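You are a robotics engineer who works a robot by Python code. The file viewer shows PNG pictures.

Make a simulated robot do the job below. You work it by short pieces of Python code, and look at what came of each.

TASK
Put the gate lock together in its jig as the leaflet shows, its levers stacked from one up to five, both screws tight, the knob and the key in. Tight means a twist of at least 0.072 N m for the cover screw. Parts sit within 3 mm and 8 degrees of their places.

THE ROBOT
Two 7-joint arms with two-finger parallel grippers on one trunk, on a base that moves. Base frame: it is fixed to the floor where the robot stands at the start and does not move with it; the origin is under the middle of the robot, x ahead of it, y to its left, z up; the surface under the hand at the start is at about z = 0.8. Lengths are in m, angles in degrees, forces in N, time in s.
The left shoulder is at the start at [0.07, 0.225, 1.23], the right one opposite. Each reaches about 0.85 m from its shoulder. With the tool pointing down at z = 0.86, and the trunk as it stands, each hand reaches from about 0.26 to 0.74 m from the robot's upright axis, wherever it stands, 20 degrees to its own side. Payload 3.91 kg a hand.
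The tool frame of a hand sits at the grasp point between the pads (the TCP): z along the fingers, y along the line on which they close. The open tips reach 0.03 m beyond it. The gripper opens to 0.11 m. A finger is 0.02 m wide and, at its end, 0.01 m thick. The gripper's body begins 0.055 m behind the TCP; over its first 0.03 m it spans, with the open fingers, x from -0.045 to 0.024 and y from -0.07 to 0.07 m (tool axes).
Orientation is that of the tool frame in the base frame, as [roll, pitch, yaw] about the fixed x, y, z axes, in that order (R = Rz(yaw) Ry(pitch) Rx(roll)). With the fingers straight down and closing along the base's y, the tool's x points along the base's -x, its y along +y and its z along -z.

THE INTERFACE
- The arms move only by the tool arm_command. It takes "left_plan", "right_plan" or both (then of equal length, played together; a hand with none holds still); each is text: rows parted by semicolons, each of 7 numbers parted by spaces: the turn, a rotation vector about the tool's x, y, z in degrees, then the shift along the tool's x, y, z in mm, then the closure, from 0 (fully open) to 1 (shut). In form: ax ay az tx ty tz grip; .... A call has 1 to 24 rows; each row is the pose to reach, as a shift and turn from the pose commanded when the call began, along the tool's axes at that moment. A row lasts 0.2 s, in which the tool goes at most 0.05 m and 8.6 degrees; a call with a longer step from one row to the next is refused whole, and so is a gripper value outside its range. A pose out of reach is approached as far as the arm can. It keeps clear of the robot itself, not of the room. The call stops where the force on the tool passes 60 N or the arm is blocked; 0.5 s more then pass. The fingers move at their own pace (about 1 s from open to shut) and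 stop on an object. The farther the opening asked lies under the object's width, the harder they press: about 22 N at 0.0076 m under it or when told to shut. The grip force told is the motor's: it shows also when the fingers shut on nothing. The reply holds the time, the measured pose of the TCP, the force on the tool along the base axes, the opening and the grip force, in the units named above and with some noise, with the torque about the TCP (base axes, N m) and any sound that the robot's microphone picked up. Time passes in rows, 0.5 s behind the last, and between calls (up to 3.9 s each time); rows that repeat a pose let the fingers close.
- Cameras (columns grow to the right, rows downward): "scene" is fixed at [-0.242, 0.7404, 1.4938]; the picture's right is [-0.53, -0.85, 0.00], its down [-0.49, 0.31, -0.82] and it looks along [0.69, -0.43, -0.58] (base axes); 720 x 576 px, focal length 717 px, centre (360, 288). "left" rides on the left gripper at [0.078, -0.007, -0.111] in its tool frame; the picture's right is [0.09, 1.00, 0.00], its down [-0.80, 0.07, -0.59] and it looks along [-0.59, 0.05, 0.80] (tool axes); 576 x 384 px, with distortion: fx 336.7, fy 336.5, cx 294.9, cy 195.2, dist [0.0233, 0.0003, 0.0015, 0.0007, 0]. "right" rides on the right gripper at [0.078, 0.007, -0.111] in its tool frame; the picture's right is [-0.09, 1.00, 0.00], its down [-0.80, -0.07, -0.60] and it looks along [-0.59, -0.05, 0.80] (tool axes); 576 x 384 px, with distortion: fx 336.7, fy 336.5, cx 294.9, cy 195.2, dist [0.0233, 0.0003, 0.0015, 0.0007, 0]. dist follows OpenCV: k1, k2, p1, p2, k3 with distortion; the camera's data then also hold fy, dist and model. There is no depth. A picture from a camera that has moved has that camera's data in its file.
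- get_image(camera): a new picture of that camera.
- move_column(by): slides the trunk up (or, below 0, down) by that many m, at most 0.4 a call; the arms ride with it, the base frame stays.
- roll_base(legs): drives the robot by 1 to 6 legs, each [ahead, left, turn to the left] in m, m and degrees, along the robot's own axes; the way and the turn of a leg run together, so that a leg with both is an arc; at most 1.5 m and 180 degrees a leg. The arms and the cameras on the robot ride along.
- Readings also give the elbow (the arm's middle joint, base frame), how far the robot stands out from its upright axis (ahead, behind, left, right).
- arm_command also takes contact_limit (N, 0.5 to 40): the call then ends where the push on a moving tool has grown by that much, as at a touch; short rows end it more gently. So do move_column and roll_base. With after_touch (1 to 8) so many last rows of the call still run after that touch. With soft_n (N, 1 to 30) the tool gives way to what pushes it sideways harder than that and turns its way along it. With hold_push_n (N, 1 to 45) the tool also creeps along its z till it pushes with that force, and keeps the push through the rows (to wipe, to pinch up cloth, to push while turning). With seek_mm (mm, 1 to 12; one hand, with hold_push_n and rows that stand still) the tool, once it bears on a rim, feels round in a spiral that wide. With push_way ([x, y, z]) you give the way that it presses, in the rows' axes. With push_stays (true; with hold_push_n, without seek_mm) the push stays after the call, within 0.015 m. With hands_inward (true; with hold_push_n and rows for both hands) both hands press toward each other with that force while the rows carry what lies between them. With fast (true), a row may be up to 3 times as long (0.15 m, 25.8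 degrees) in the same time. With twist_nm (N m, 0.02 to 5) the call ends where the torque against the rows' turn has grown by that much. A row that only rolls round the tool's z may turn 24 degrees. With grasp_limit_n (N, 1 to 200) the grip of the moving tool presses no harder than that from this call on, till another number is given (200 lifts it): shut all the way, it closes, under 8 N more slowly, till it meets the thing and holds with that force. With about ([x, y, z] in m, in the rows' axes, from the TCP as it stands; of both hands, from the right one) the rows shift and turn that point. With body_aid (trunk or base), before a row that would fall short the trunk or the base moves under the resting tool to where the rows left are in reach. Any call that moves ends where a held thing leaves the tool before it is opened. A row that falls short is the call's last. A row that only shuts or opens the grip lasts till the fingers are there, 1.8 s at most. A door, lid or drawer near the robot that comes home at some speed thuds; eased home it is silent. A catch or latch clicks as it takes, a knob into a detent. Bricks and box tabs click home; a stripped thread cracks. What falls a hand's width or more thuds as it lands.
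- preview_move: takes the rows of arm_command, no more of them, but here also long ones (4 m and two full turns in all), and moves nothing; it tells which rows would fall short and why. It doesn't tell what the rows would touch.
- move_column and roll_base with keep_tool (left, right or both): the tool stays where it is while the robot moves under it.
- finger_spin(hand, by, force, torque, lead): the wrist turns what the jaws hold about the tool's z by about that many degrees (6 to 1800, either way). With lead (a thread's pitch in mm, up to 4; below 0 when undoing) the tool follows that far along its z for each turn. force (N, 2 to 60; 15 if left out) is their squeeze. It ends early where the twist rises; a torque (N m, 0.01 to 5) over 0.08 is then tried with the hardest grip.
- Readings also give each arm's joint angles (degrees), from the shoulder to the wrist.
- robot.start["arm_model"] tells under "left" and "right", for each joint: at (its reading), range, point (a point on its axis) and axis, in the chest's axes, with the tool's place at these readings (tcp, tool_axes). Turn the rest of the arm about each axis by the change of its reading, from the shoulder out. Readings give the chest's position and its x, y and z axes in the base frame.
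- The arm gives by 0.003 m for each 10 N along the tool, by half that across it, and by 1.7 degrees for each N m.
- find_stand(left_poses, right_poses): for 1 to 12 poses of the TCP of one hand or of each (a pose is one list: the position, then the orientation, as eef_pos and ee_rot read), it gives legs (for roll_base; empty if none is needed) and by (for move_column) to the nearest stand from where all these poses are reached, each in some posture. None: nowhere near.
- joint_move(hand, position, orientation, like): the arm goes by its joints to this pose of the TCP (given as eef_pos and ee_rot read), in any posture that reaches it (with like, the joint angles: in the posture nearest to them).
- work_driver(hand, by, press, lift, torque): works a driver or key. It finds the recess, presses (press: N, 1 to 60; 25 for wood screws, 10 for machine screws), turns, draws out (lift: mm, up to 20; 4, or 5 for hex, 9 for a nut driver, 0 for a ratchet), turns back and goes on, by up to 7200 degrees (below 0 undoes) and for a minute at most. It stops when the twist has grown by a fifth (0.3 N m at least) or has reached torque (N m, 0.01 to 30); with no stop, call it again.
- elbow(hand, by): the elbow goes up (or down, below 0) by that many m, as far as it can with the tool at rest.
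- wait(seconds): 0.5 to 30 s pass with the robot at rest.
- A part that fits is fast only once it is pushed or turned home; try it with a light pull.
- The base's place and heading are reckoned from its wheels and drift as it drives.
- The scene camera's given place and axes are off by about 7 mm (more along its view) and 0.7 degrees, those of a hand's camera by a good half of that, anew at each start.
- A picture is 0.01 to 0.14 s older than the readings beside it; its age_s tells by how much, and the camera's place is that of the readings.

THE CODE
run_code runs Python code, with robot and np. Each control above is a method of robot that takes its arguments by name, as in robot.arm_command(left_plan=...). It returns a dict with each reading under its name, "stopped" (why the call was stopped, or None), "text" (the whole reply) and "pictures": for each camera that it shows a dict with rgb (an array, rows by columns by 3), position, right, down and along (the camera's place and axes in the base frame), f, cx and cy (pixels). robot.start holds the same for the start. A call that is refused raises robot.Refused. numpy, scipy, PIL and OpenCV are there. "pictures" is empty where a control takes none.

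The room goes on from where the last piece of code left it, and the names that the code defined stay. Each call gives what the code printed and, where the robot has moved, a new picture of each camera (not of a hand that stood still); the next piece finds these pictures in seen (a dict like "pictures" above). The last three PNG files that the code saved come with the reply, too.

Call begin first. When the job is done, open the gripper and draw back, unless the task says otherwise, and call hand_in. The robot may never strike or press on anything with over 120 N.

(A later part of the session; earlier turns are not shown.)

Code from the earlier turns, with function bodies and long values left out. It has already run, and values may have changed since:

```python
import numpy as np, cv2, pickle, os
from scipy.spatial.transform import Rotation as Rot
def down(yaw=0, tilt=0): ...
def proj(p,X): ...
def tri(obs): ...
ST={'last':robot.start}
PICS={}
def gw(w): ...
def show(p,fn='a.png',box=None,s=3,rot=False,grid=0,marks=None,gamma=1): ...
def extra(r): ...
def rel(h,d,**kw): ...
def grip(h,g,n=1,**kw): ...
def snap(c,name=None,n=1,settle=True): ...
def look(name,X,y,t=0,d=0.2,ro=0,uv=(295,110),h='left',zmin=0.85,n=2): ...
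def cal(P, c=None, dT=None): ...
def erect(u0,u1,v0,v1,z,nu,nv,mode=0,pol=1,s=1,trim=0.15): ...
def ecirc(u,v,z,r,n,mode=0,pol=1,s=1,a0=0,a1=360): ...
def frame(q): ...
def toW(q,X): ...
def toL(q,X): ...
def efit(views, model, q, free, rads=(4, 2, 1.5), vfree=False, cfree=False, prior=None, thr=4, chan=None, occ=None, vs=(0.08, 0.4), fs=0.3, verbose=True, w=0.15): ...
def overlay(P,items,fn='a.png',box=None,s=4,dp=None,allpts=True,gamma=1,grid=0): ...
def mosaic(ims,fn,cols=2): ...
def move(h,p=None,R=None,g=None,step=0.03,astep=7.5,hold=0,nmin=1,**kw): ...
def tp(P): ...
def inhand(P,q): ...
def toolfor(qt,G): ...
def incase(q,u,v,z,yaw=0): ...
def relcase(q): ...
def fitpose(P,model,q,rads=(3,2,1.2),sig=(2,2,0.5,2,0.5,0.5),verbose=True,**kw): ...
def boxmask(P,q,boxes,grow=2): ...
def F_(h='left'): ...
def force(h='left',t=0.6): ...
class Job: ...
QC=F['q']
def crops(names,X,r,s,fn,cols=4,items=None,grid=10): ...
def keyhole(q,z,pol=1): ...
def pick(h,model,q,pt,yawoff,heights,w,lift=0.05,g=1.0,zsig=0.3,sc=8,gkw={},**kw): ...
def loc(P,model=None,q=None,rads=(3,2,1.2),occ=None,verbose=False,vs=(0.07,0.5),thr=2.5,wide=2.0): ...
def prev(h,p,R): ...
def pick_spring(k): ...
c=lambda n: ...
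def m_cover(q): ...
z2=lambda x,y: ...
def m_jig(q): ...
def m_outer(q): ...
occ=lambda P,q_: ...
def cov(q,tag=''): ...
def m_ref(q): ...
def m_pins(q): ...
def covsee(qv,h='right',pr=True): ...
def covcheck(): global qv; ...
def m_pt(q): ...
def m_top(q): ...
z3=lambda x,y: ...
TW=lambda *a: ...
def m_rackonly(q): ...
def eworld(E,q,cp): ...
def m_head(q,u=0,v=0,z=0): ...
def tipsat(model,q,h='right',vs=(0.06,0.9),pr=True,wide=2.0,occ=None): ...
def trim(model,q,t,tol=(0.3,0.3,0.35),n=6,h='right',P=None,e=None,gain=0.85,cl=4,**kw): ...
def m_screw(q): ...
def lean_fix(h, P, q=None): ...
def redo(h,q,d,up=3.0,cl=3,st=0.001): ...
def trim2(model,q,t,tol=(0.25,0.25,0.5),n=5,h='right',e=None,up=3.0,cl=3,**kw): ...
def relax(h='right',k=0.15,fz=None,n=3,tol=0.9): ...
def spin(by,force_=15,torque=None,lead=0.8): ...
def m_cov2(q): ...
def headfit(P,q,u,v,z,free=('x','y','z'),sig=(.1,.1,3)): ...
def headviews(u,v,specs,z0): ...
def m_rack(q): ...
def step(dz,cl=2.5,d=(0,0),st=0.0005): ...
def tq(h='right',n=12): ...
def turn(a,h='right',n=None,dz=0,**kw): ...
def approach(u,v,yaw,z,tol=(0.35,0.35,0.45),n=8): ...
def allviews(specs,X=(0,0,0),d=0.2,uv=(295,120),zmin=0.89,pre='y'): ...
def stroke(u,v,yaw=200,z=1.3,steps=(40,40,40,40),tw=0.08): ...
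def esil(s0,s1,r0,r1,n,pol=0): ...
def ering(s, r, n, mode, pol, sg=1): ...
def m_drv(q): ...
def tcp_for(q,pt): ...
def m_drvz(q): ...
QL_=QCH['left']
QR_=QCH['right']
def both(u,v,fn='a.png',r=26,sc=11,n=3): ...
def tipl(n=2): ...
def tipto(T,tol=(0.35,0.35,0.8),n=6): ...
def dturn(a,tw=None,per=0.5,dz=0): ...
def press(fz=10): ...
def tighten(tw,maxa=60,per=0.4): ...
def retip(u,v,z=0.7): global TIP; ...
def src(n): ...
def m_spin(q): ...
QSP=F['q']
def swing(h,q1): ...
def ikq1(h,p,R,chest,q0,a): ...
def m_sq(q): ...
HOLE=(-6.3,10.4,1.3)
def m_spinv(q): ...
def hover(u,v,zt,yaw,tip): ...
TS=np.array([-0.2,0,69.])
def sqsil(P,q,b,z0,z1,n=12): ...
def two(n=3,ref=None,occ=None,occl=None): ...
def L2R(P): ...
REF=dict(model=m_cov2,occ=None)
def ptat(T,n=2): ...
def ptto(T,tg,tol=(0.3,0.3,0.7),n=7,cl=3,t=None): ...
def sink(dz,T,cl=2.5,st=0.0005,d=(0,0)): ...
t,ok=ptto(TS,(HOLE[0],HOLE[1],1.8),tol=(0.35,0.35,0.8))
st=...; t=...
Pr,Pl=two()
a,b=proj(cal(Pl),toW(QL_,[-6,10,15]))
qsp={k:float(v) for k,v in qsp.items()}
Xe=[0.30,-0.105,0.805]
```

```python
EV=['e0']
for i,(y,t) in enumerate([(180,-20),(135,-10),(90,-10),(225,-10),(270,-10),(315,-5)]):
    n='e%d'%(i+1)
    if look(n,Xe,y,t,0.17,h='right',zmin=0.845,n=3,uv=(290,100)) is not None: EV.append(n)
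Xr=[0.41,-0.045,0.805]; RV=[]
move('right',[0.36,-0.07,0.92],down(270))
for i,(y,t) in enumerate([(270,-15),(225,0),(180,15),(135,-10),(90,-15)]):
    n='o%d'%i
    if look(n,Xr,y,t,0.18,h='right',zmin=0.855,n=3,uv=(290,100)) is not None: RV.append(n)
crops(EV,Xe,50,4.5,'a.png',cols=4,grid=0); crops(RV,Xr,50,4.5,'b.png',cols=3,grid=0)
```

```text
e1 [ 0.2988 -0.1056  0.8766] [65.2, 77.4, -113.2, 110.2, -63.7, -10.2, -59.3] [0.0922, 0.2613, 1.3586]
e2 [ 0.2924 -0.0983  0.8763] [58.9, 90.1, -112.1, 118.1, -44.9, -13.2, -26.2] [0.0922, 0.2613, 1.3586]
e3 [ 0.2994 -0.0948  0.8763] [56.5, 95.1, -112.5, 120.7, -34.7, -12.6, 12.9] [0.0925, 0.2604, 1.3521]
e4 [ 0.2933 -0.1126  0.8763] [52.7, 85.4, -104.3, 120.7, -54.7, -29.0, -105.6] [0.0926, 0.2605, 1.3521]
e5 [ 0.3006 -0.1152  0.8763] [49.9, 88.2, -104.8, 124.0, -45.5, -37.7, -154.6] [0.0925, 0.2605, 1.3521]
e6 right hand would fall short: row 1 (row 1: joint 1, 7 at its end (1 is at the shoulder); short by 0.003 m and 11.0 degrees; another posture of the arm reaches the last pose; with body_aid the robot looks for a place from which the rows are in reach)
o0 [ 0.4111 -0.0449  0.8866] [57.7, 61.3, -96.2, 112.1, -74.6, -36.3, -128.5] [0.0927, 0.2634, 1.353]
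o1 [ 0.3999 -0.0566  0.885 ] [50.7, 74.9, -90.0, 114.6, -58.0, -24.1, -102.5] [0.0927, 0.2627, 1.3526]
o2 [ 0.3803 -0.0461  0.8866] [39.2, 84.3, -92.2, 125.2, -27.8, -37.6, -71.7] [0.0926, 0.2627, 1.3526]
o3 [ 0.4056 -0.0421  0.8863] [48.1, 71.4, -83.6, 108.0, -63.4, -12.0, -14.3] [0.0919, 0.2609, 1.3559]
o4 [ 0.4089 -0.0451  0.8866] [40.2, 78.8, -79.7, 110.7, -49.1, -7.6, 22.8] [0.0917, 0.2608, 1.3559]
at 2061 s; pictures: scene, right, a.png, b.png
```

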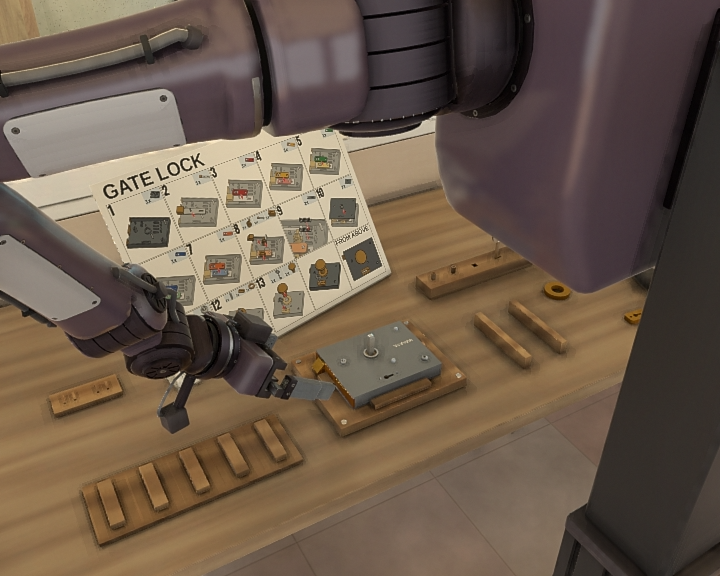

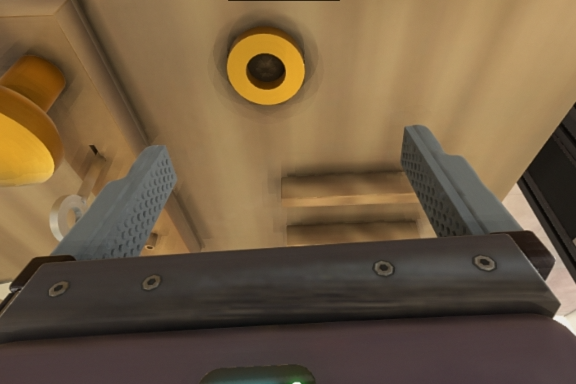

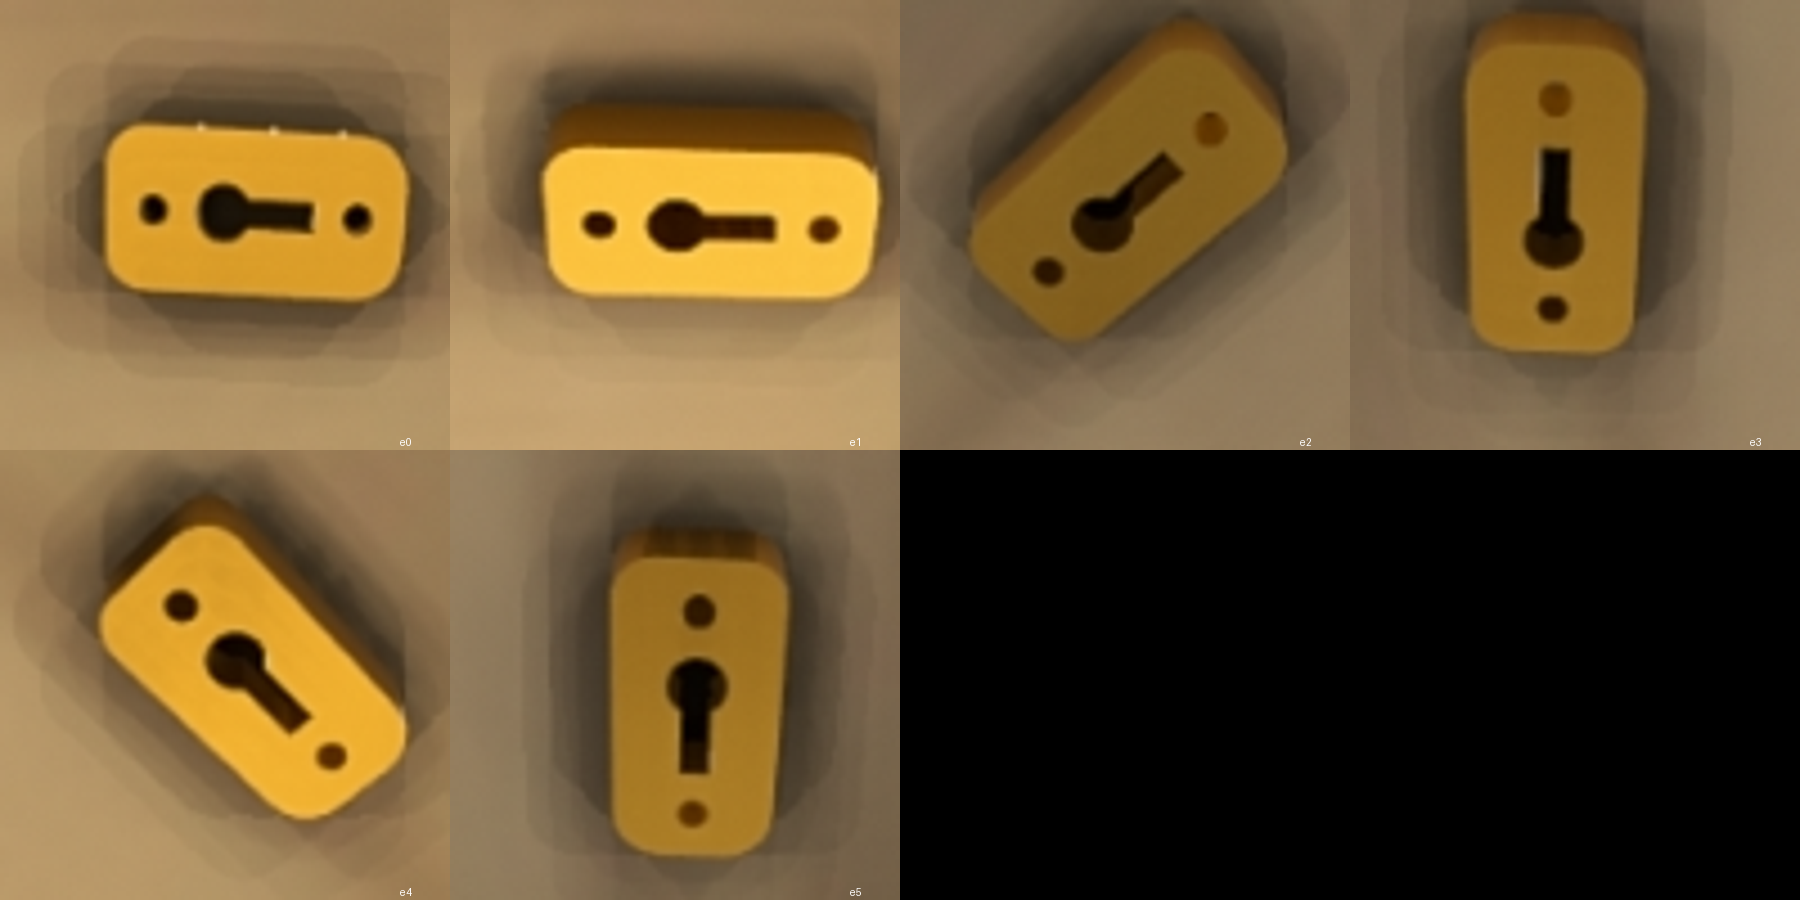

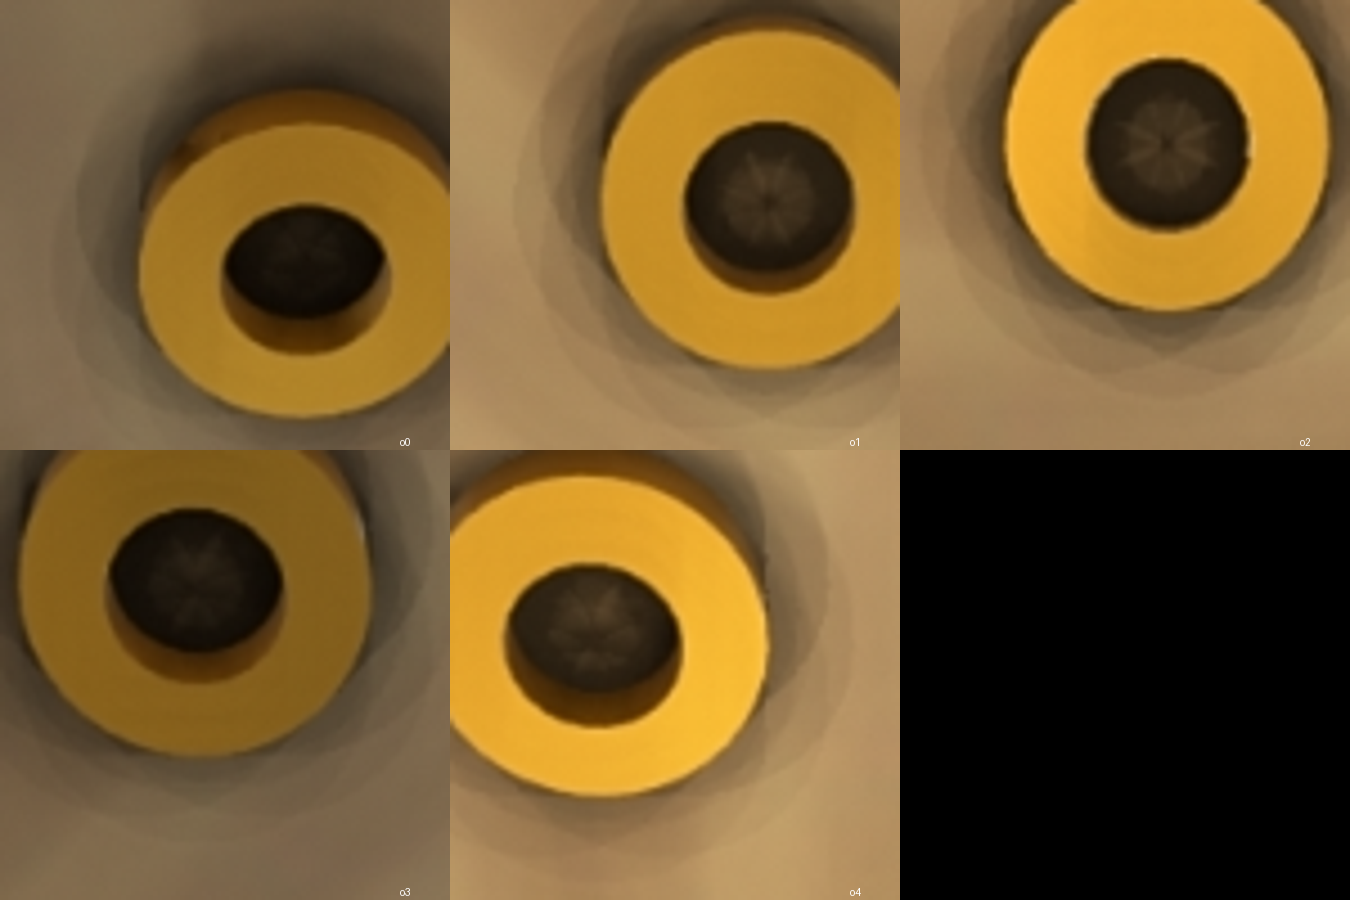

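```python
def m_esct(q):
    L,W,rc=q['L'],q['W'],q['rc']
    o=[erect(-L+rc,L-rc,-W,W,0,12,0,1,1,1,.04),erect(-L,L,-W+rc,W-rc,0,0,5,1,1,1,.1)]
    for su,sv,a0 in ((1,1,0),(-1,1,90),(-1,-1,180),(1,-1,270)): o.append(ecirc(su*(L-rc),sv*(W-rc),0,rc,3,1,1,1,a0,a0+90))
    for u in (-q['hp'],q['hp']): o.append(ecirc(u,0,0,q['hr'],8,1,1,-1))
    o.append(keyhole(q,0)); return np.vstack(o)
def m_esc(q):
    L,W,rc=q['L'],q['W'],q['rc']
    return np.vstack([m_esct(q),erect(-L+rc,L-rc,-W,W,-q['t'],12,0,3,1,1,.04),erect(-L,L,-W+rc,W-rc,-q['t'],0,5,3,1,1,.1)])
V=[PICS[n] for n in EV]
X,_=tri([(cal(PICS['e0']),(291.3,95.0))]+[(cal(PICS[n]),proj(cal(PICS[n]),Xe).astype(int)-50+np.array(uv)/4.5) for n,uv in (('e1',(260,227)),('e3',(203,205)),('e5',(245,263)))]); print(X,_)
qe=dict(x=X[0]*1000,y=X[1]*1000,z=X[2]*1000,yaw=-5.,rx=0.,ry=0.,L=19.,W=10.,rc=5.,hp=13.,hr=1.8,ku=-4.,kr=3.5,ke=7.5,kw=1.75,t=7.)
F=efit(V,m_esct,qe,['x','y','z','yaw'],(4,3,2),True,vs=(0.07,0.7))
for P,d in zip(V,F['dps']): P['dp']=d
F=efit(V,m_esc,F['q'],['x','y','z','yaw','L','W','rc','hp','hr','ku','kr','ke','kw','t'],(2.5,1.5,1.2),True,vs=(0.07,0.7),thr=3); QE=F['q']
for P,d in zip(V,F['dps']): P['dp']=d
crops(EV,frame(QE)[0],48,5,'a.png',cols=3,items=[(m_esc,QE)])
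def m_roset(q): return np.vstack([ecirc(0,0,0,q['ro'],40,1,1),ecirc(0,0,0,q['ri'],24,1,1,-1)])
def m_rose(q): return np.vstack([m_roset(q),ecirc(0,0,-q['t'],q['ro'],40,3,1),ecirc(0,0,-q['t'],q['ri'],24,3,-1,-1)])
V=[PICS[n] for n in RV]
X,_=tri([(cal(PICS[n]),np.maximum(0,proj(cal(PICS[n]),Xr)-50).astype(int)+np.array(uv)/4.5) for n,uv in (('o0',(306,280)),('o1',(320,208)),('o2',(268,145)),('o3',(196,147)),('o4',(144,195)))]); print(X,_)
qr=dict(x=X[0]*1000,y=X[1]*1000,z=X[2]*1000,yaw=0.,rx=0.,ry=0.,ro=21.,ri=10.8,t=7.)
F=efit(V,m_roset,qr,['x','y','z','ro','ri'],(4,3,2),True,vs=(0.07,0.7))
for P,d in zip(V,F['dps']): P['dp']=d
F=efit(V,m_rose,F['q'],['x','y','z','ro','ri','t'],(2.5,1.5,1.2),True,vs=(0.07,0.7),thr=3); QRO=F['q']
for P,d in zip(V,F['dps']): P['dp']=d
crops(RV,frame(QRO)[0],50,5,'b.png',cols=3,items=[(m_rose,QRO)])
```

```text
[ 0.3019 -0.1088  0.8071] [array([0.2, 0.3]), array([-0.1, -0.7]), array([0.9, 0.6]), array([0.6, 0.3])]
n 498 med 0.08 inl 0.95 x=302.25(0.31) y=-108.51(0.31) z=807.27(0.40) yaw=-7.54(0.16) 
n 544 med 0.08 inl 0.98 x=302.17(0.35) y=-108.50(0.31) z=806.95(0.72) yaw=-7.53(0.15) L=19.06(0.09) W=10.06(0.05) rc=5.86(0.25) hp=13.03(0.08) hr=1.80(0.04) ku=-3.96(0.10) kr=3.52(0.06) ke=7.39(0.16) kw=1.77(0.06) t=7.68(0.18) 
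[ 0.4197 -0.0517  0.8072] [array([ 0.5, -0. ]), array([-0.6, -0.1]), array([0.1, 0.4]), array([0.7, 0. ]), array([-0.7,  0. ])]
n 320 med 0.07 inl 0.99 x=419.66(0.34) y=-51.45(0.34) z=807.53(0.81) ro=20.96(0.09) ri=10.75(0.06) 
n 356 med 0.08 inl 0.99 x=419.65(0.34) y=-51.43(0.34) z=807.51(0.81) ro=20.96(0.09) ri=10.75(0.06) t=7.48(0.26)
at 2061 s; pictures: a.png, b.png
```

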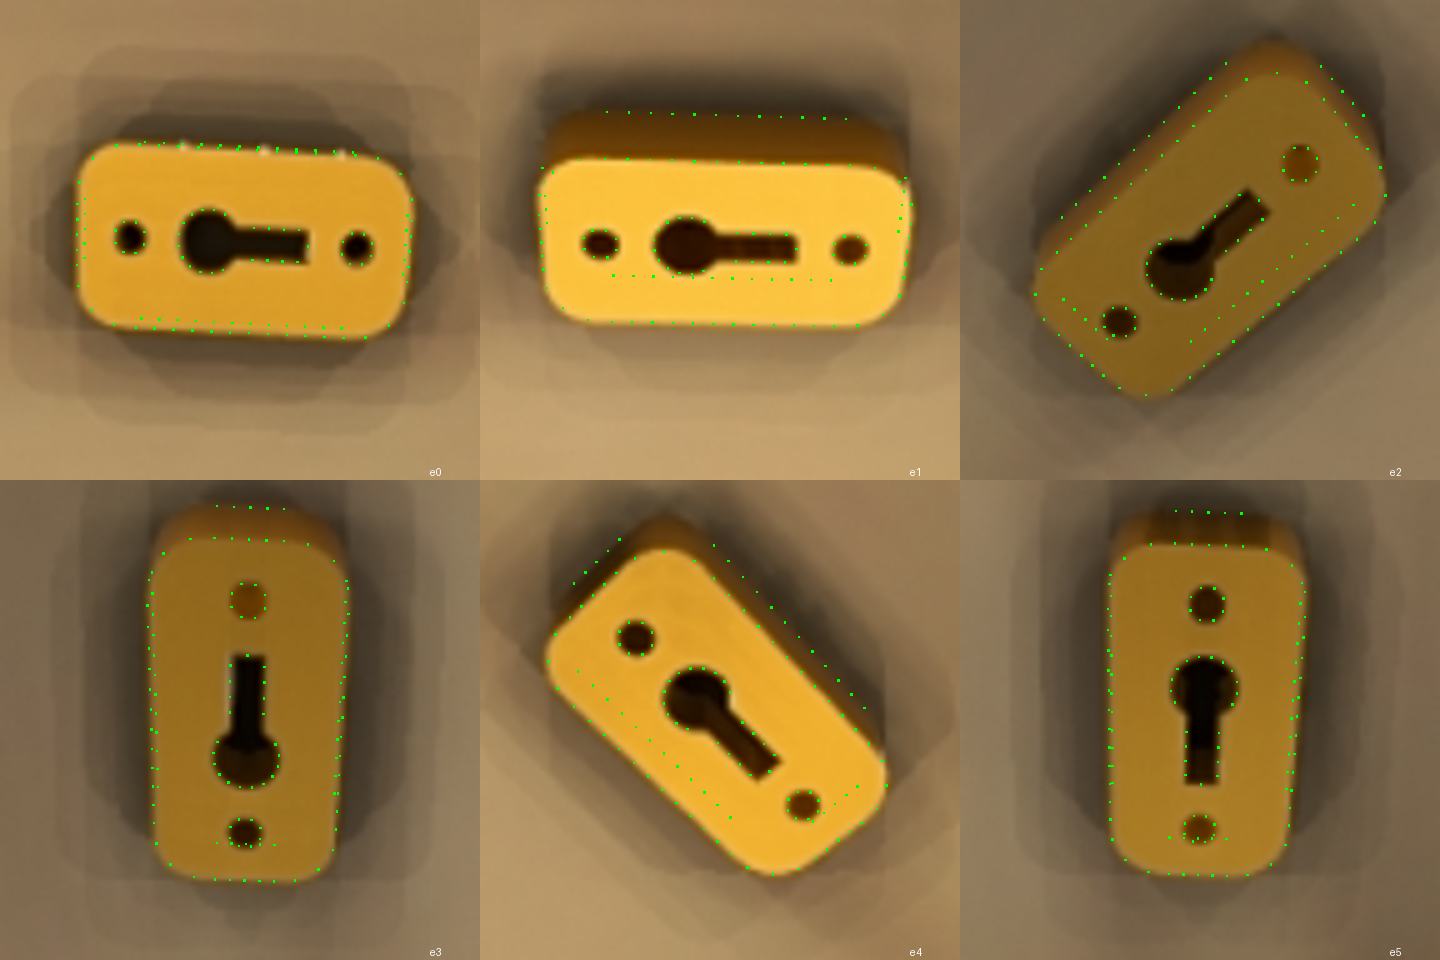

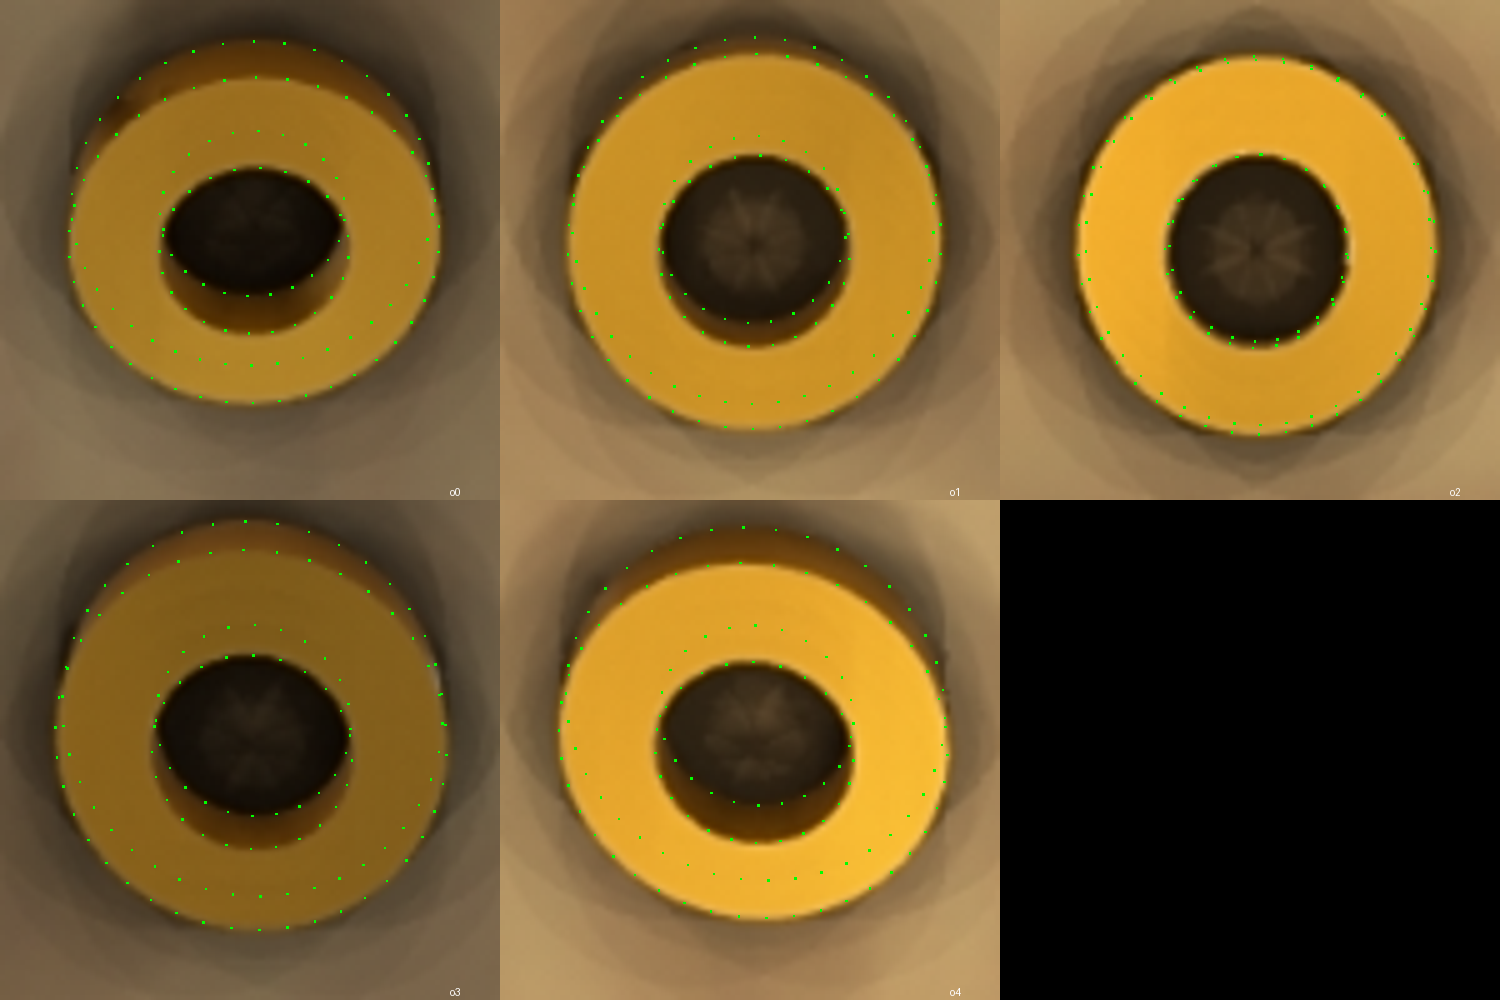

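```python
QE.update(z=807.3,t=7.9); QRO.update(z=807.4,t=7.9)
move('right',[0.33,-0.09,0.91],down(85),g=gw(0.036))
GE,qe=pick('right',m_esct,QE,(0,0,-5.8),90,[35,14,4,0],0.036,lift=0.05)
print(ST['last']['right_joint angles'],qe)
```

```text
tips [ 0.51  2.62 33.63] yaw -0.19 obj 302.9 -108.3 807.2 -7.6 [ 0.2 -0.5  0.7]
  tips [ 0.82 -0.02 16.58] yaw -0.06 obj 303.0 -108.4 807.4 -7.8 [0.1 0.3 0.4]
  tips [-0.49  0.38 13.12] yaw 0.41 obj 301.8 -109.5 807.2 -7.6 [ 0.2 -0.3 -0.3]
  tips [0.13 0.02 4.54] yaw -0.21 obj 302.5 -108.8 807.3 -7.6 [-0.3 -0.2  0.1]
  tips [0.94 0.51 0.74] yaw -0.24 obj 303.3 -109.3 807.4 -7.5 [-0.4 -0.1  0.3]
  tips [ 0.26  0.15 -0.39] yaw 0.28 obj 302.4 -108.9 807.3 -7.5 [-0.2  0.3 -0.2]
 right pos [0.3012, -0.1083, 0.8314] rot [-179.9, 0.1, -97.2] F [0.4, -0.5, -0.8] T [-0.02, 0.01, 0.02] w 0.0197 gf 21.8 stop None {}
n 32 med 0.09 inl 0.94 x=302.03(0.09) y=-107.94(0.16) z=855.97(0.20) yaw=-7.40(0.47) rx=-0.09(0.70) ry=-0.11(0.58) 
[-0.2075  0.2705 23.8084] [ 0.2677  0.2294 23.8242] [ 0.2651  0.1704 23.8233] [ 0.0074 -0.1165  0.1429]
 right pos [0.3009, -0.1072, 0.8791] rot [-179.9, 0.1, -97.2] F [-0.6, 0.3, -0.9] T [-0.03, 0.0, -0.02] w 0.0197 gf 22.4 stop None {}
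[29.5, 92.6, -85.3, 122.9, -37.8, -24.6, 25.4] {'x': 302.4199038229048, 'y': -108.91263357556973, 'z': 807.2662558058739, 'yaw': -7.504716363588772, 'rx': 0.0009585727787257796, 'ry': -0.018402084499058242, 'L': 19.064016490518238, 'W': 10.059156572769426, 'rc': 5.860698413506569, 'hp': 13.025381122924834, 'hr': 1.7967537404195524, 'ku': -3.9563887670970894, 'kr': 3.5151414445517153, 'ke': 7.3945767242895615, 'kw': 1.7658133067888913, 't': 7.9}
at 2074 s; pictures: scene, right, b.png
```

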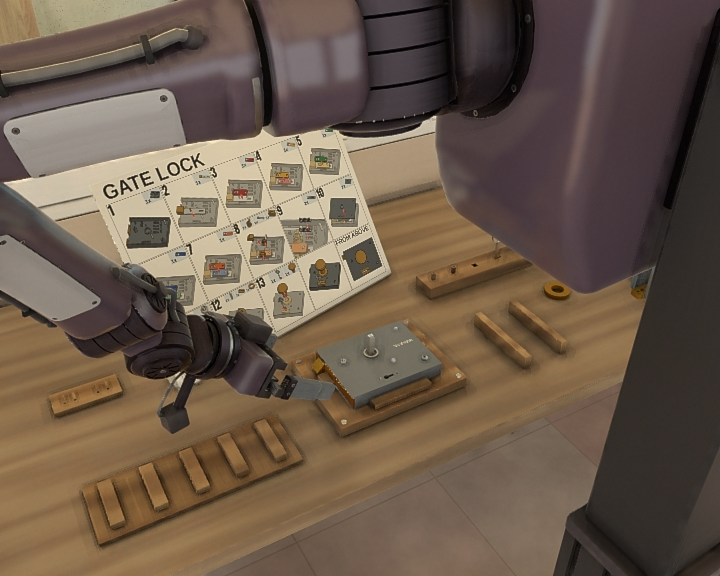

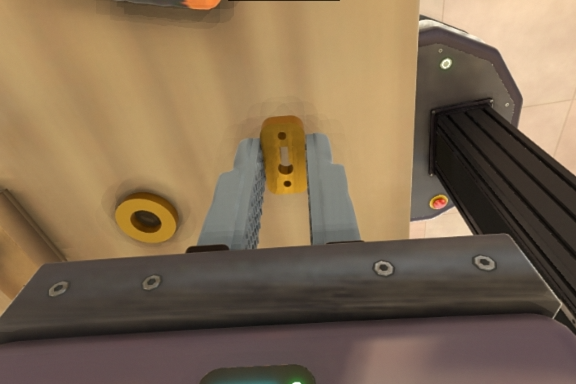

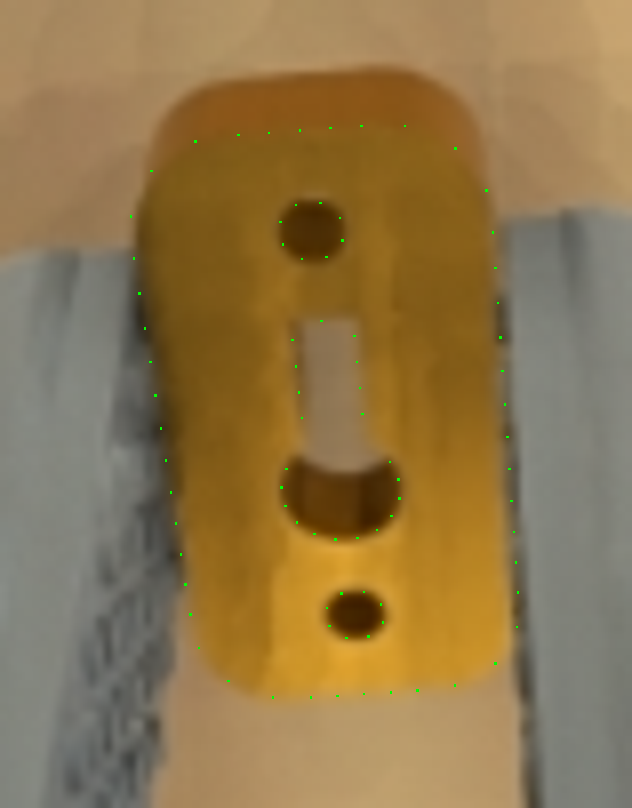

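```python
SPB=[(-11,-1.5,5.5,15,0,34)]
rel('right',[0,0,0.05])
qt=incase(QE,-8,-42,8+45,0); p,R=toolfor(qt,GE); print(p,prev('right',[0.38,0.1,0.96],R))
move('right',[0.38,0.1,0.96],R); print(ST['last']['right_joint angles'],prev('right',p,R))
p2,_=toolfor(incase(QE,-8,-42,8,0),GE)
```

```text
[0.3614 0.3247 0.9141] every row is in reach
[64.3, 51.1, -93.0, 129.2, -81.6, -27.3, 78.8] every row is in reach
at 2077 s; pictures: scene, right
```

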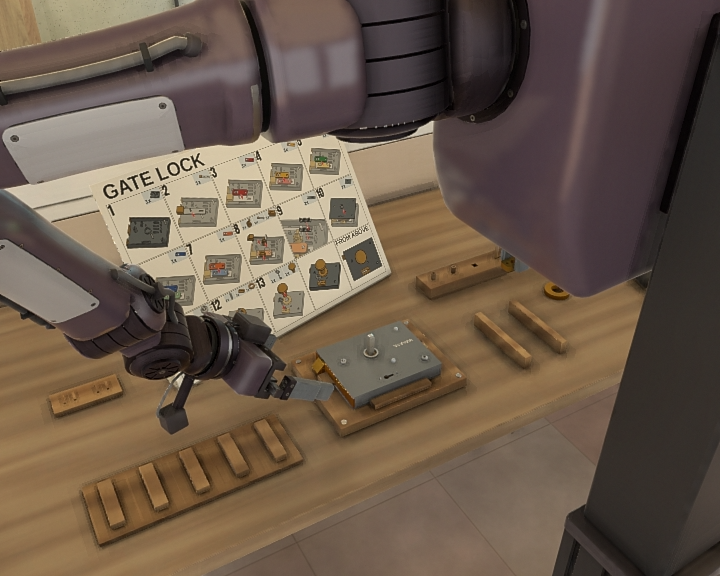

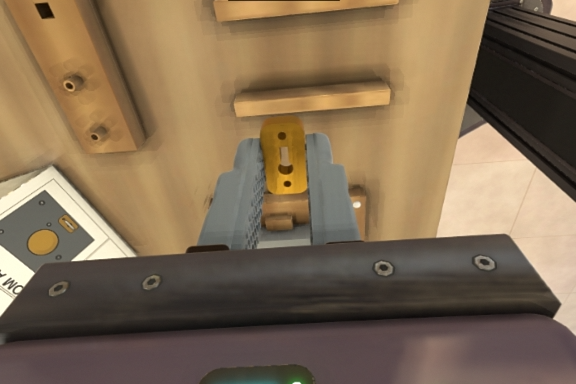

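```python
move('right',p+[0,0,0.02],R); print(ST['last']['right_joint angles'],prev('right',p2,R))
move('right',p2+[0,0,0.015],R,step=0.01)
JE=Job(m_esct,QE,GE,[(-19.5,19.5,-10.5,10.5,-8,0)],h='right',ref=m_cov2,refocc=SPB,sig=(.4,.4,.15,.6,.3,.3))
JE.see(); JE.servo(-8,-42,8+5,0,tol=0.5,atol=0.3,contact_limit=3)
def leftshow(items,c=(-8,-42,8),r=45,sc=9,n=3,occ=SPB,ref=None):
    Pl=snap('left','tl',n,settle=False); loc(Pl,model=ref or m_cov2,q=QL_,vs=(0.07,0.7),wide=2.7,occ=lambda P,q:boxmask(P,QL_,occ,1))
    its=[(ref or m_cov2,QL_)]
    for m,q in items:
        rc=relcase(q); o=toW(QL_,toL(QC,frame(q)[0]))*1000; its.append((m,dict(q,x=float(o[0]),y=float(o[1]),z=float(o[2]),yaw=float(QL_['yaw']+rc[3]))))
    a,b=proj(cal(Pl),toW(QL_,c)); return overlay(Pl,its,None,(a-r,b-r,a+r,b+r),sc).rotate(180)
mosaic([overlay(JE.P,[(m_cov2,QC),(m_esc,JE.qq)],None,(230,90,340,200),7.4),leftshow([(m_esc,JE.qq)])],'a.png',2)
```

```text
[79.8, -3.0, -111.8, 103.5, -71.5, -15.2, 108.4] every row is in reach
  at [ -8.29 -39.17  22.03  -0.21   0.2    0.17] F [0.7 0.  0.3] slip [-0.1  0.1 -0. ] n 80 0.84
  at [ -7.99 -41.76  12.63   0.29   0.12   0.14] F [-1.4  0.6 -0.3] slip [-0.1  0.1 -0. ] n 68 0.81
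at 2083 s; pictures: scene, right, a.png
```

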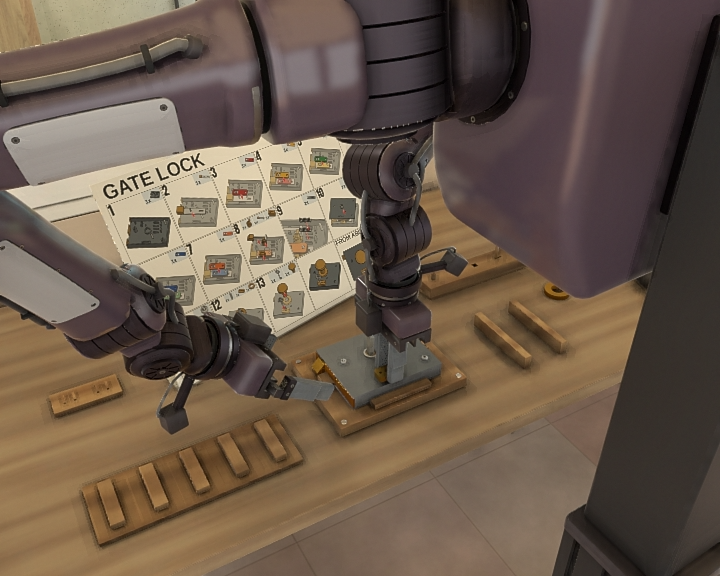

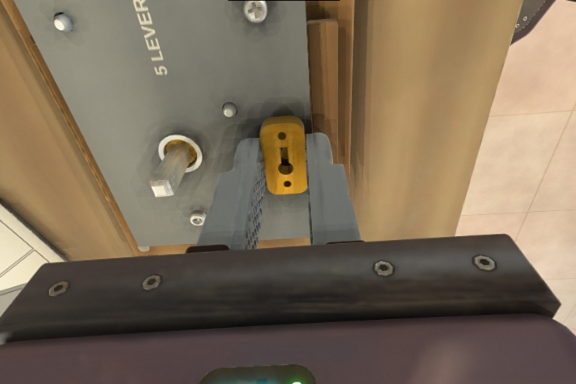

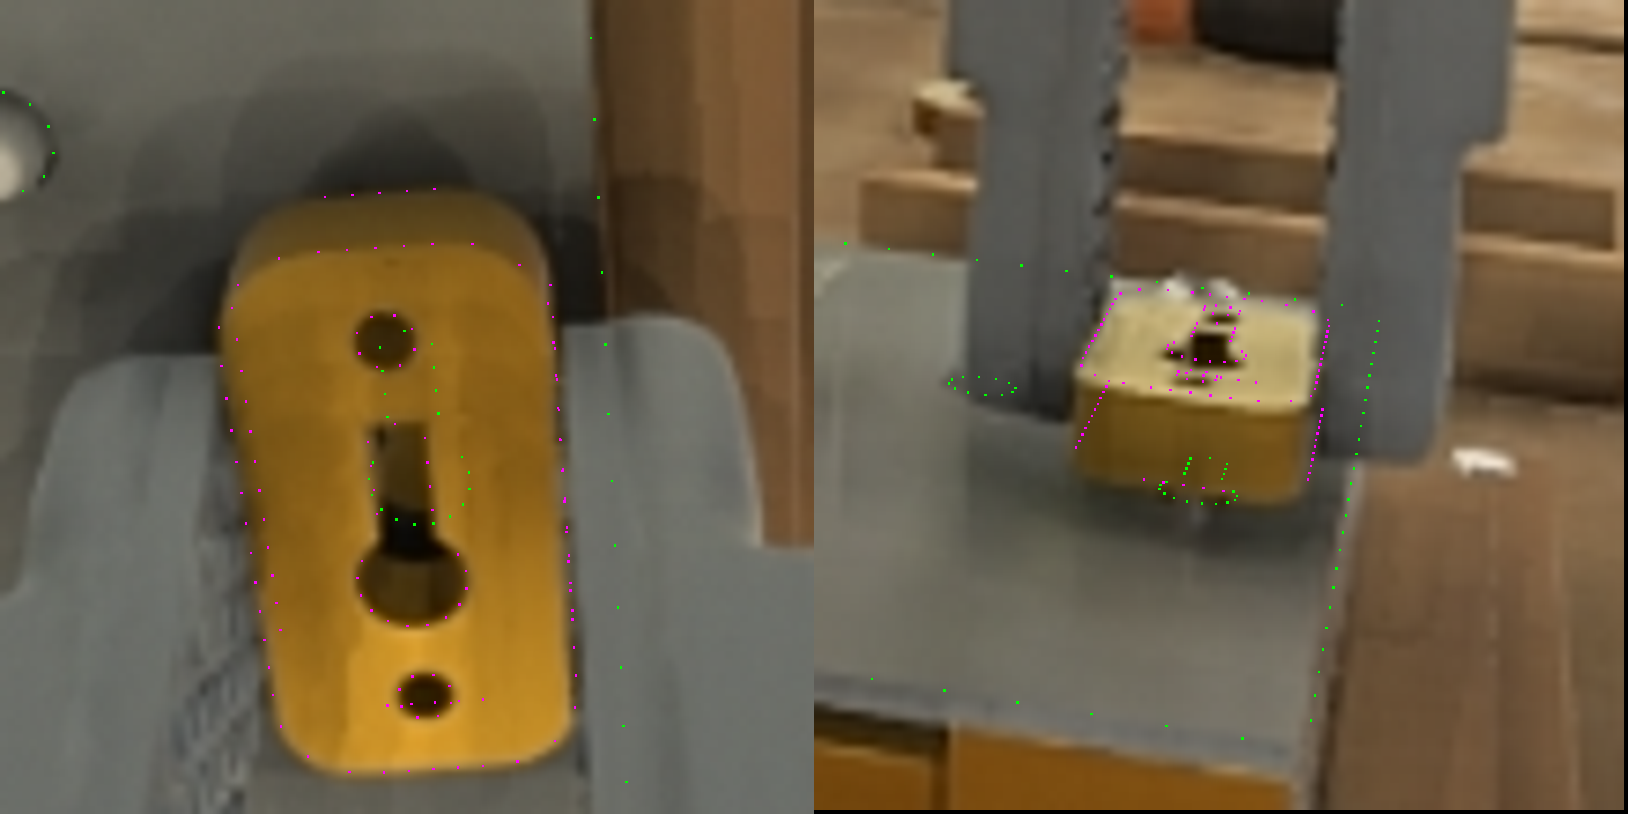

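```python
def toolq(P):
    p,R=tp(P); return p,R
def fingermask(Pl,Pr,grow=2):
    # the right fingers as the left camera sees them
    p,R=tp(Pr); w=Pr['w']*500; m=np.full(Pl['rgb'].shape[:2],255,np.uint8); Q=cal(Pl)
    for s in (-1,1):
        for z0,z1,t in ((30.5,8,10.5),(8,-60,18)):
            X=np.array([p+R@np.array([x,s*y,z])/1000 for x in(-10.5,10.5) for y in(w,w+t) for z in(z0,z1)])
            cv2.fillConvexPoly(m,cv2.convexHull(np.round(proj(Q,X)).astype(np.int32)),0)
    return cv2.erode(m,np.ones((2*grow+1,2*grow+1),np.uint8))
def regleft(Pl):
    Q=cal(Pl); ol,Rl=frame(QL_); o,Rr=frame(QR_); M=Rr@Rl.T
    pos=o+M@(Q['position']-ol); dp=Pl['dp'].copy()
    dp[3:]+=(pos-Q['position'])*1000; dp[:3]=(Rot.from_matrix(M)*Rot.from_rotvec(dp[:3],degrees=True)).as_rotvec(degrees=True); Pl['dp']=dp
def leftview(Pr,items=(),n=3,ref=None,boxes=()):
    # left picture, registered to the cover as the right hand knows it
    Pl=snap('left','tl',n,settle=False); Pl['dp']=np.zeros(6); regleft(Pl)
    fm=fingermask(Pl,Pr); m=fm.copy()
    if boxes: m&=boxmask(Pl,QC,boxes,1)
    for q,b in items: m&=boxmask(Pl,q,b,2)
    F=loc(Pl,model=ref or m_cov2,q=QL_,vs=(0.07,0.7),wide=2.7,occ=lambda P,q:m); regleft(Pl); Pl['fm']=fingermask(Pl,Pr,1); Pl['n']=(len(F['res']),np.mean(F['res']<.5))
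    return Pl
def fit2(J,model=None,sig=(1,1,1,.6,.3,.3),v=True,**kw):
    Pl=leftview(J.P,[(J.qq,J.boxes)],ref=J.ref,boxes=J.refocc or ())
    q=fitpose([J.P,Pl],model or J.model,J.qq,sig=sig,rads=(2,1.2),verbose=False,occ=lambda P,q:P.get('fm'),**kw)
    if v: print('  two-view',relcase(q),'left reg',Pl['n'],'in hand',(inhand(J.P,q)[0]*1000).round(2))
    return Pl,q
def show2(Pr,Pl,items,c,fn='a.png',r=(55,45),W=800):
    ims=[]
    for P,rr in zip((Pr,Pl),r):
        a,b=proj(cal(P),toW(QC,c)); im=overlay(P,items,None,(a-rr,b-rr,a+rr,b+rr),W/2/rr); ims.append(im if P is Pr else im.rotate(180))
    mosaic(ims,fn,2)
JE.see(); Pl,q2=fit2(JE); show2(JE.P,Pl,[(m_cov2,QC),(m_esc,q2)],(-8,-42,8))
```

```text
at [ -8.01 -41.4   12.66   0.29   0.12   0.14] F [ 0.1 -0.3 -0.6] slip [-0.1  0.1 -0. ] n 67 0.84
  two-view [ -8.41 -41.32  12.     0.25   0.12   0.25] left reg (66, np.float64(0.9545454545454546)) in hand [-0.24  0.15 24.48]
at 2083 s; pictures: scene, a.png
```

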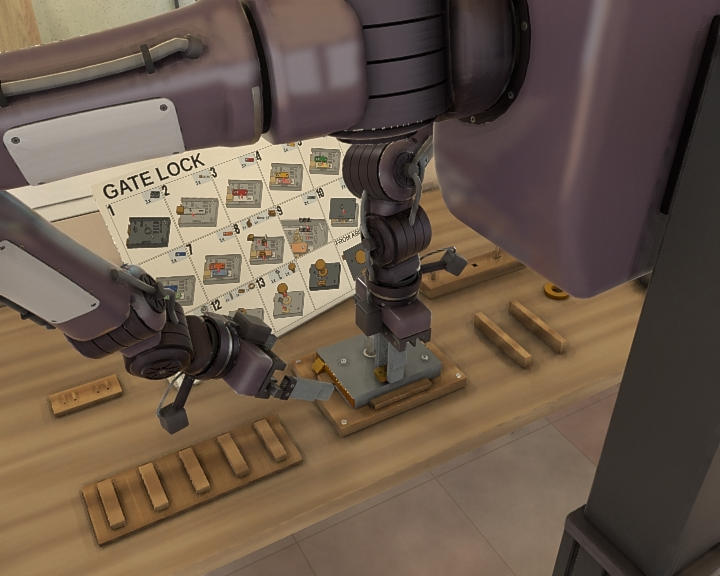

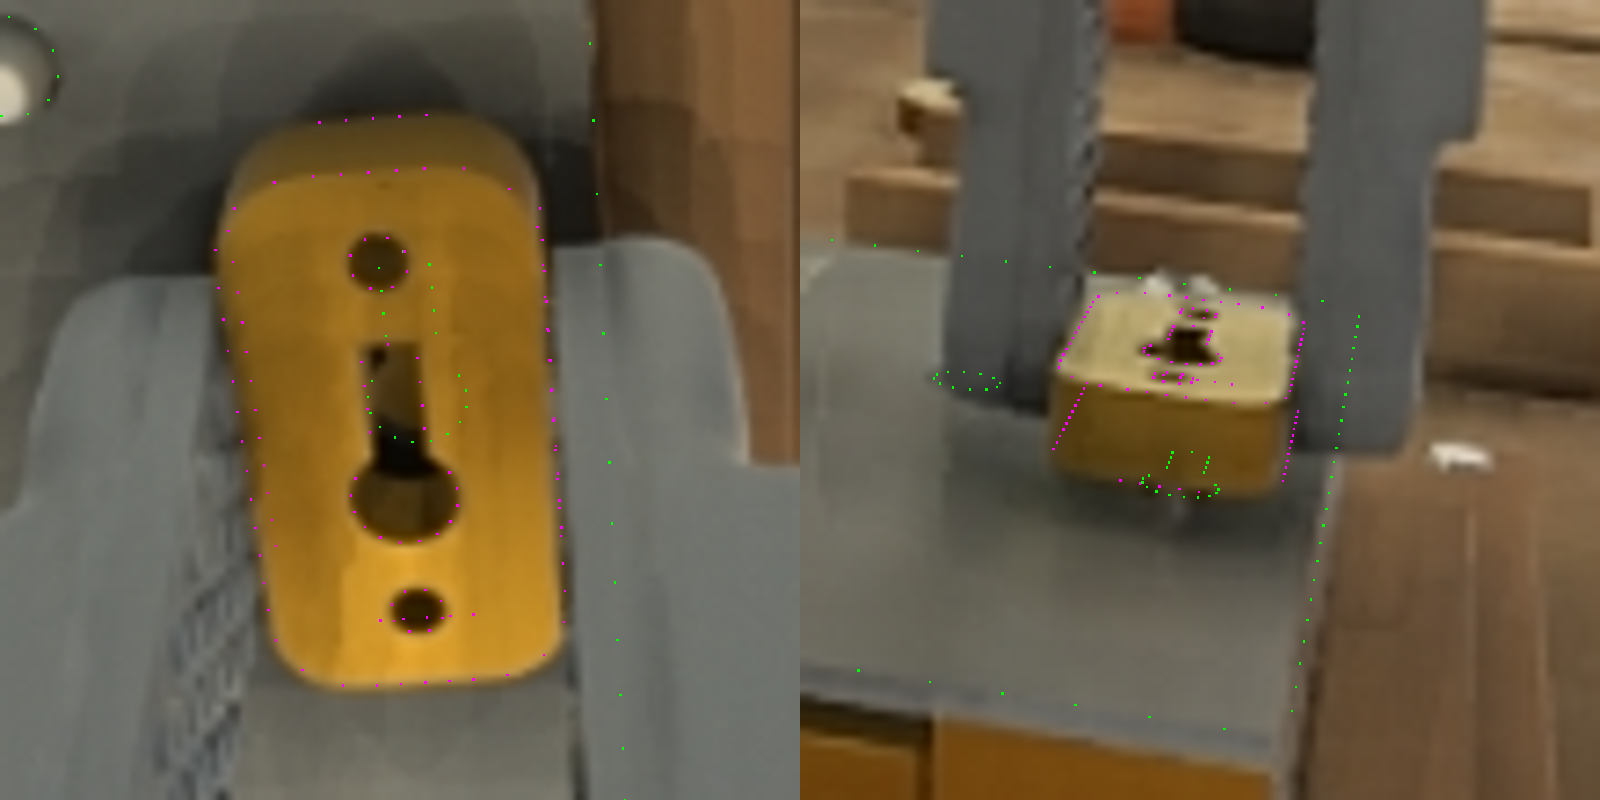

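```python
def see2(J,**kw):
    J.see(); J.Pl,J.q2=fit2(J,**kw); J.r2=relcase(J.q2); return J.r2
def servo2(J,tg,tol=(0.25,0.25,0.7),n=7,cl=3,**kw):
    t=see2(J,**kw)
    for i in range(n):
        d=np.array(tg)-t[:3]
        if (np.abs(d)<tol).all(): return True
        d=np.where(np.abs(d)<np.array(tol)*0.5,0,d*0.85)
        r=rel('right',frame(QC)[1]@d/1000,step=0.002,hold=1,contact_limit=cl); t=see2(J,**kw)
        if r['stopped']: print('stopped'); return False
    return bool((np.abs(np.array(tg)-t[:3])<tol).all())
def sink2(J,dz,cl=2.5,st=0.0005,d=(0,0),**kw):
    r=rel('right',frame(QC)[1]@np.array([d[0],d[1],dz])/1000,step=st,contact_limit=cl,hold=1)
    print('stop' if r['stopped'] else 'free',[l for l in extra(r) if not l.startswith('stopped')],r['right_wrist_force']); see2(J,**kw); return bool(r['stopped'])
ok=servo2(JE,(-8,-42,11.5),tol=(0.3,0.3,0.7))
if ok: sink2(JE,-5,cl=3)
show2(JE.P,JE.Pl,[(m_cov2,QC),(m_esc,JE.q2)],(-8,-42,8))
```

```text
at [ -7.99 -41.41  12.66   0.29   0.12   0.14] F [-0.6 -0.1 -0.9] slip [-0.1  0.1 -0. ] n 65 0.86
  two-view [ -8.38 -41.34  12.     0.25   0.12   0.25] left reg (67, np.float64(0.9850746268656716)) in hand [-0.24  0.15 24.48]
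  at [ -7.56 -42.52  12.68   0.29   0.11   0.16] F [0.1 0.2 0.3] slip [-0.1  0.1 -0. ] n 66 0.89
  two-view [ -7.96 -42.44  12.02   0.27   0.12   0.25] left reg (65, np.float64(0.9692307692307692)) in hand [-0.24  0.15 24.47]
  at [ -7.59 -41.57  12.72   0.32   0.11   0.18] F [-0.4  0.5 -0.7] slip [-0.1  0.1 -0. ] n 72 0.85
  two-view [ -7.98 -41.5   12.08   0.28   0.12   0.22] left reg (67, np.float64(0.9850746268656716)) in hand [-0.23  0.15 24.46]
  at [ -8.1  -42.12  11.77   0.29   0.11   0.17] F [-0.8  0.1 -0.4] slip [-0.1  0.1 -0. ] n 70 0.86
  two-view [ -8.49 -42.04  11.13   0.28   0.1    0.29] left reg (67, np.float64(0.9701492537313433)) in hand [-0.22  0.14 24.46]
  at [ -8.04 -42.03  11.78   0.29   0.11   0.18] F [ 0.6  0.5 -0.8] slip [-0.1  0.1 -0. ] n 67 0.88
  two-view [ -8.44 -41.94  11.11   0.28   0.11   0.3 ] left reg (67, np.float64(0.9701492537313433)) in hand [-0.24  0.14 24.48]
  at [ -6.54 -41.28  11.89   0.33   0.12   0.15] F [-0.1  0.8 -0.5] slip [-0.1  0.  -0. ] n 64 0.84
  two-view [ -6.99 -41.19  11.16   0.32   0.12   0.22] left reg (65, np.float64(0.9692307692307692)) in hand [-0.29  0.12 24.56]
  at [ -7.8  -42.72  11.65   0.28   0.15   0.17] F [ 0.7 -1.  -0.6] slip [-0.1  0.1 -0. ] n 69 0.86
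  two-view [ -8.09 -42.65  11.18   0.27   0.14   0.26] left reg (66, np.float64(0.9696969696969697)) in hand [-0.12  0.16 24.29]
  at [ -7.54 -42.18  12.47   0.33   0.1    0.17] F [-0.3  0.5  0. ] slip [-0.1  0.1 -0. ] n 69 0.86
  two-view [ -7.93 -42.09  11.83   0.31   0.11   0.26] left reg (65, np.float64(0.9692307692307692)) in hand [-0.23  0.15 24.46]
stop ['heard: snap'] [-0.4, -0.5, -0.5]
  at [ -7.77 -42.1    8.67   0.27   0.02  -0.06] F [-0.9 -0.3  0.1] slip [-0.1  0.1  0. ] n 69 0.87
  two-view [ -8.13 -42.01   8.07   0.29   0.02  -0.06] left reg (72, np.float64(0.9583333333333334)) in hand [-0.22  0.14 24.42]
at 2095 s; pictures: scene, right, a.png
```

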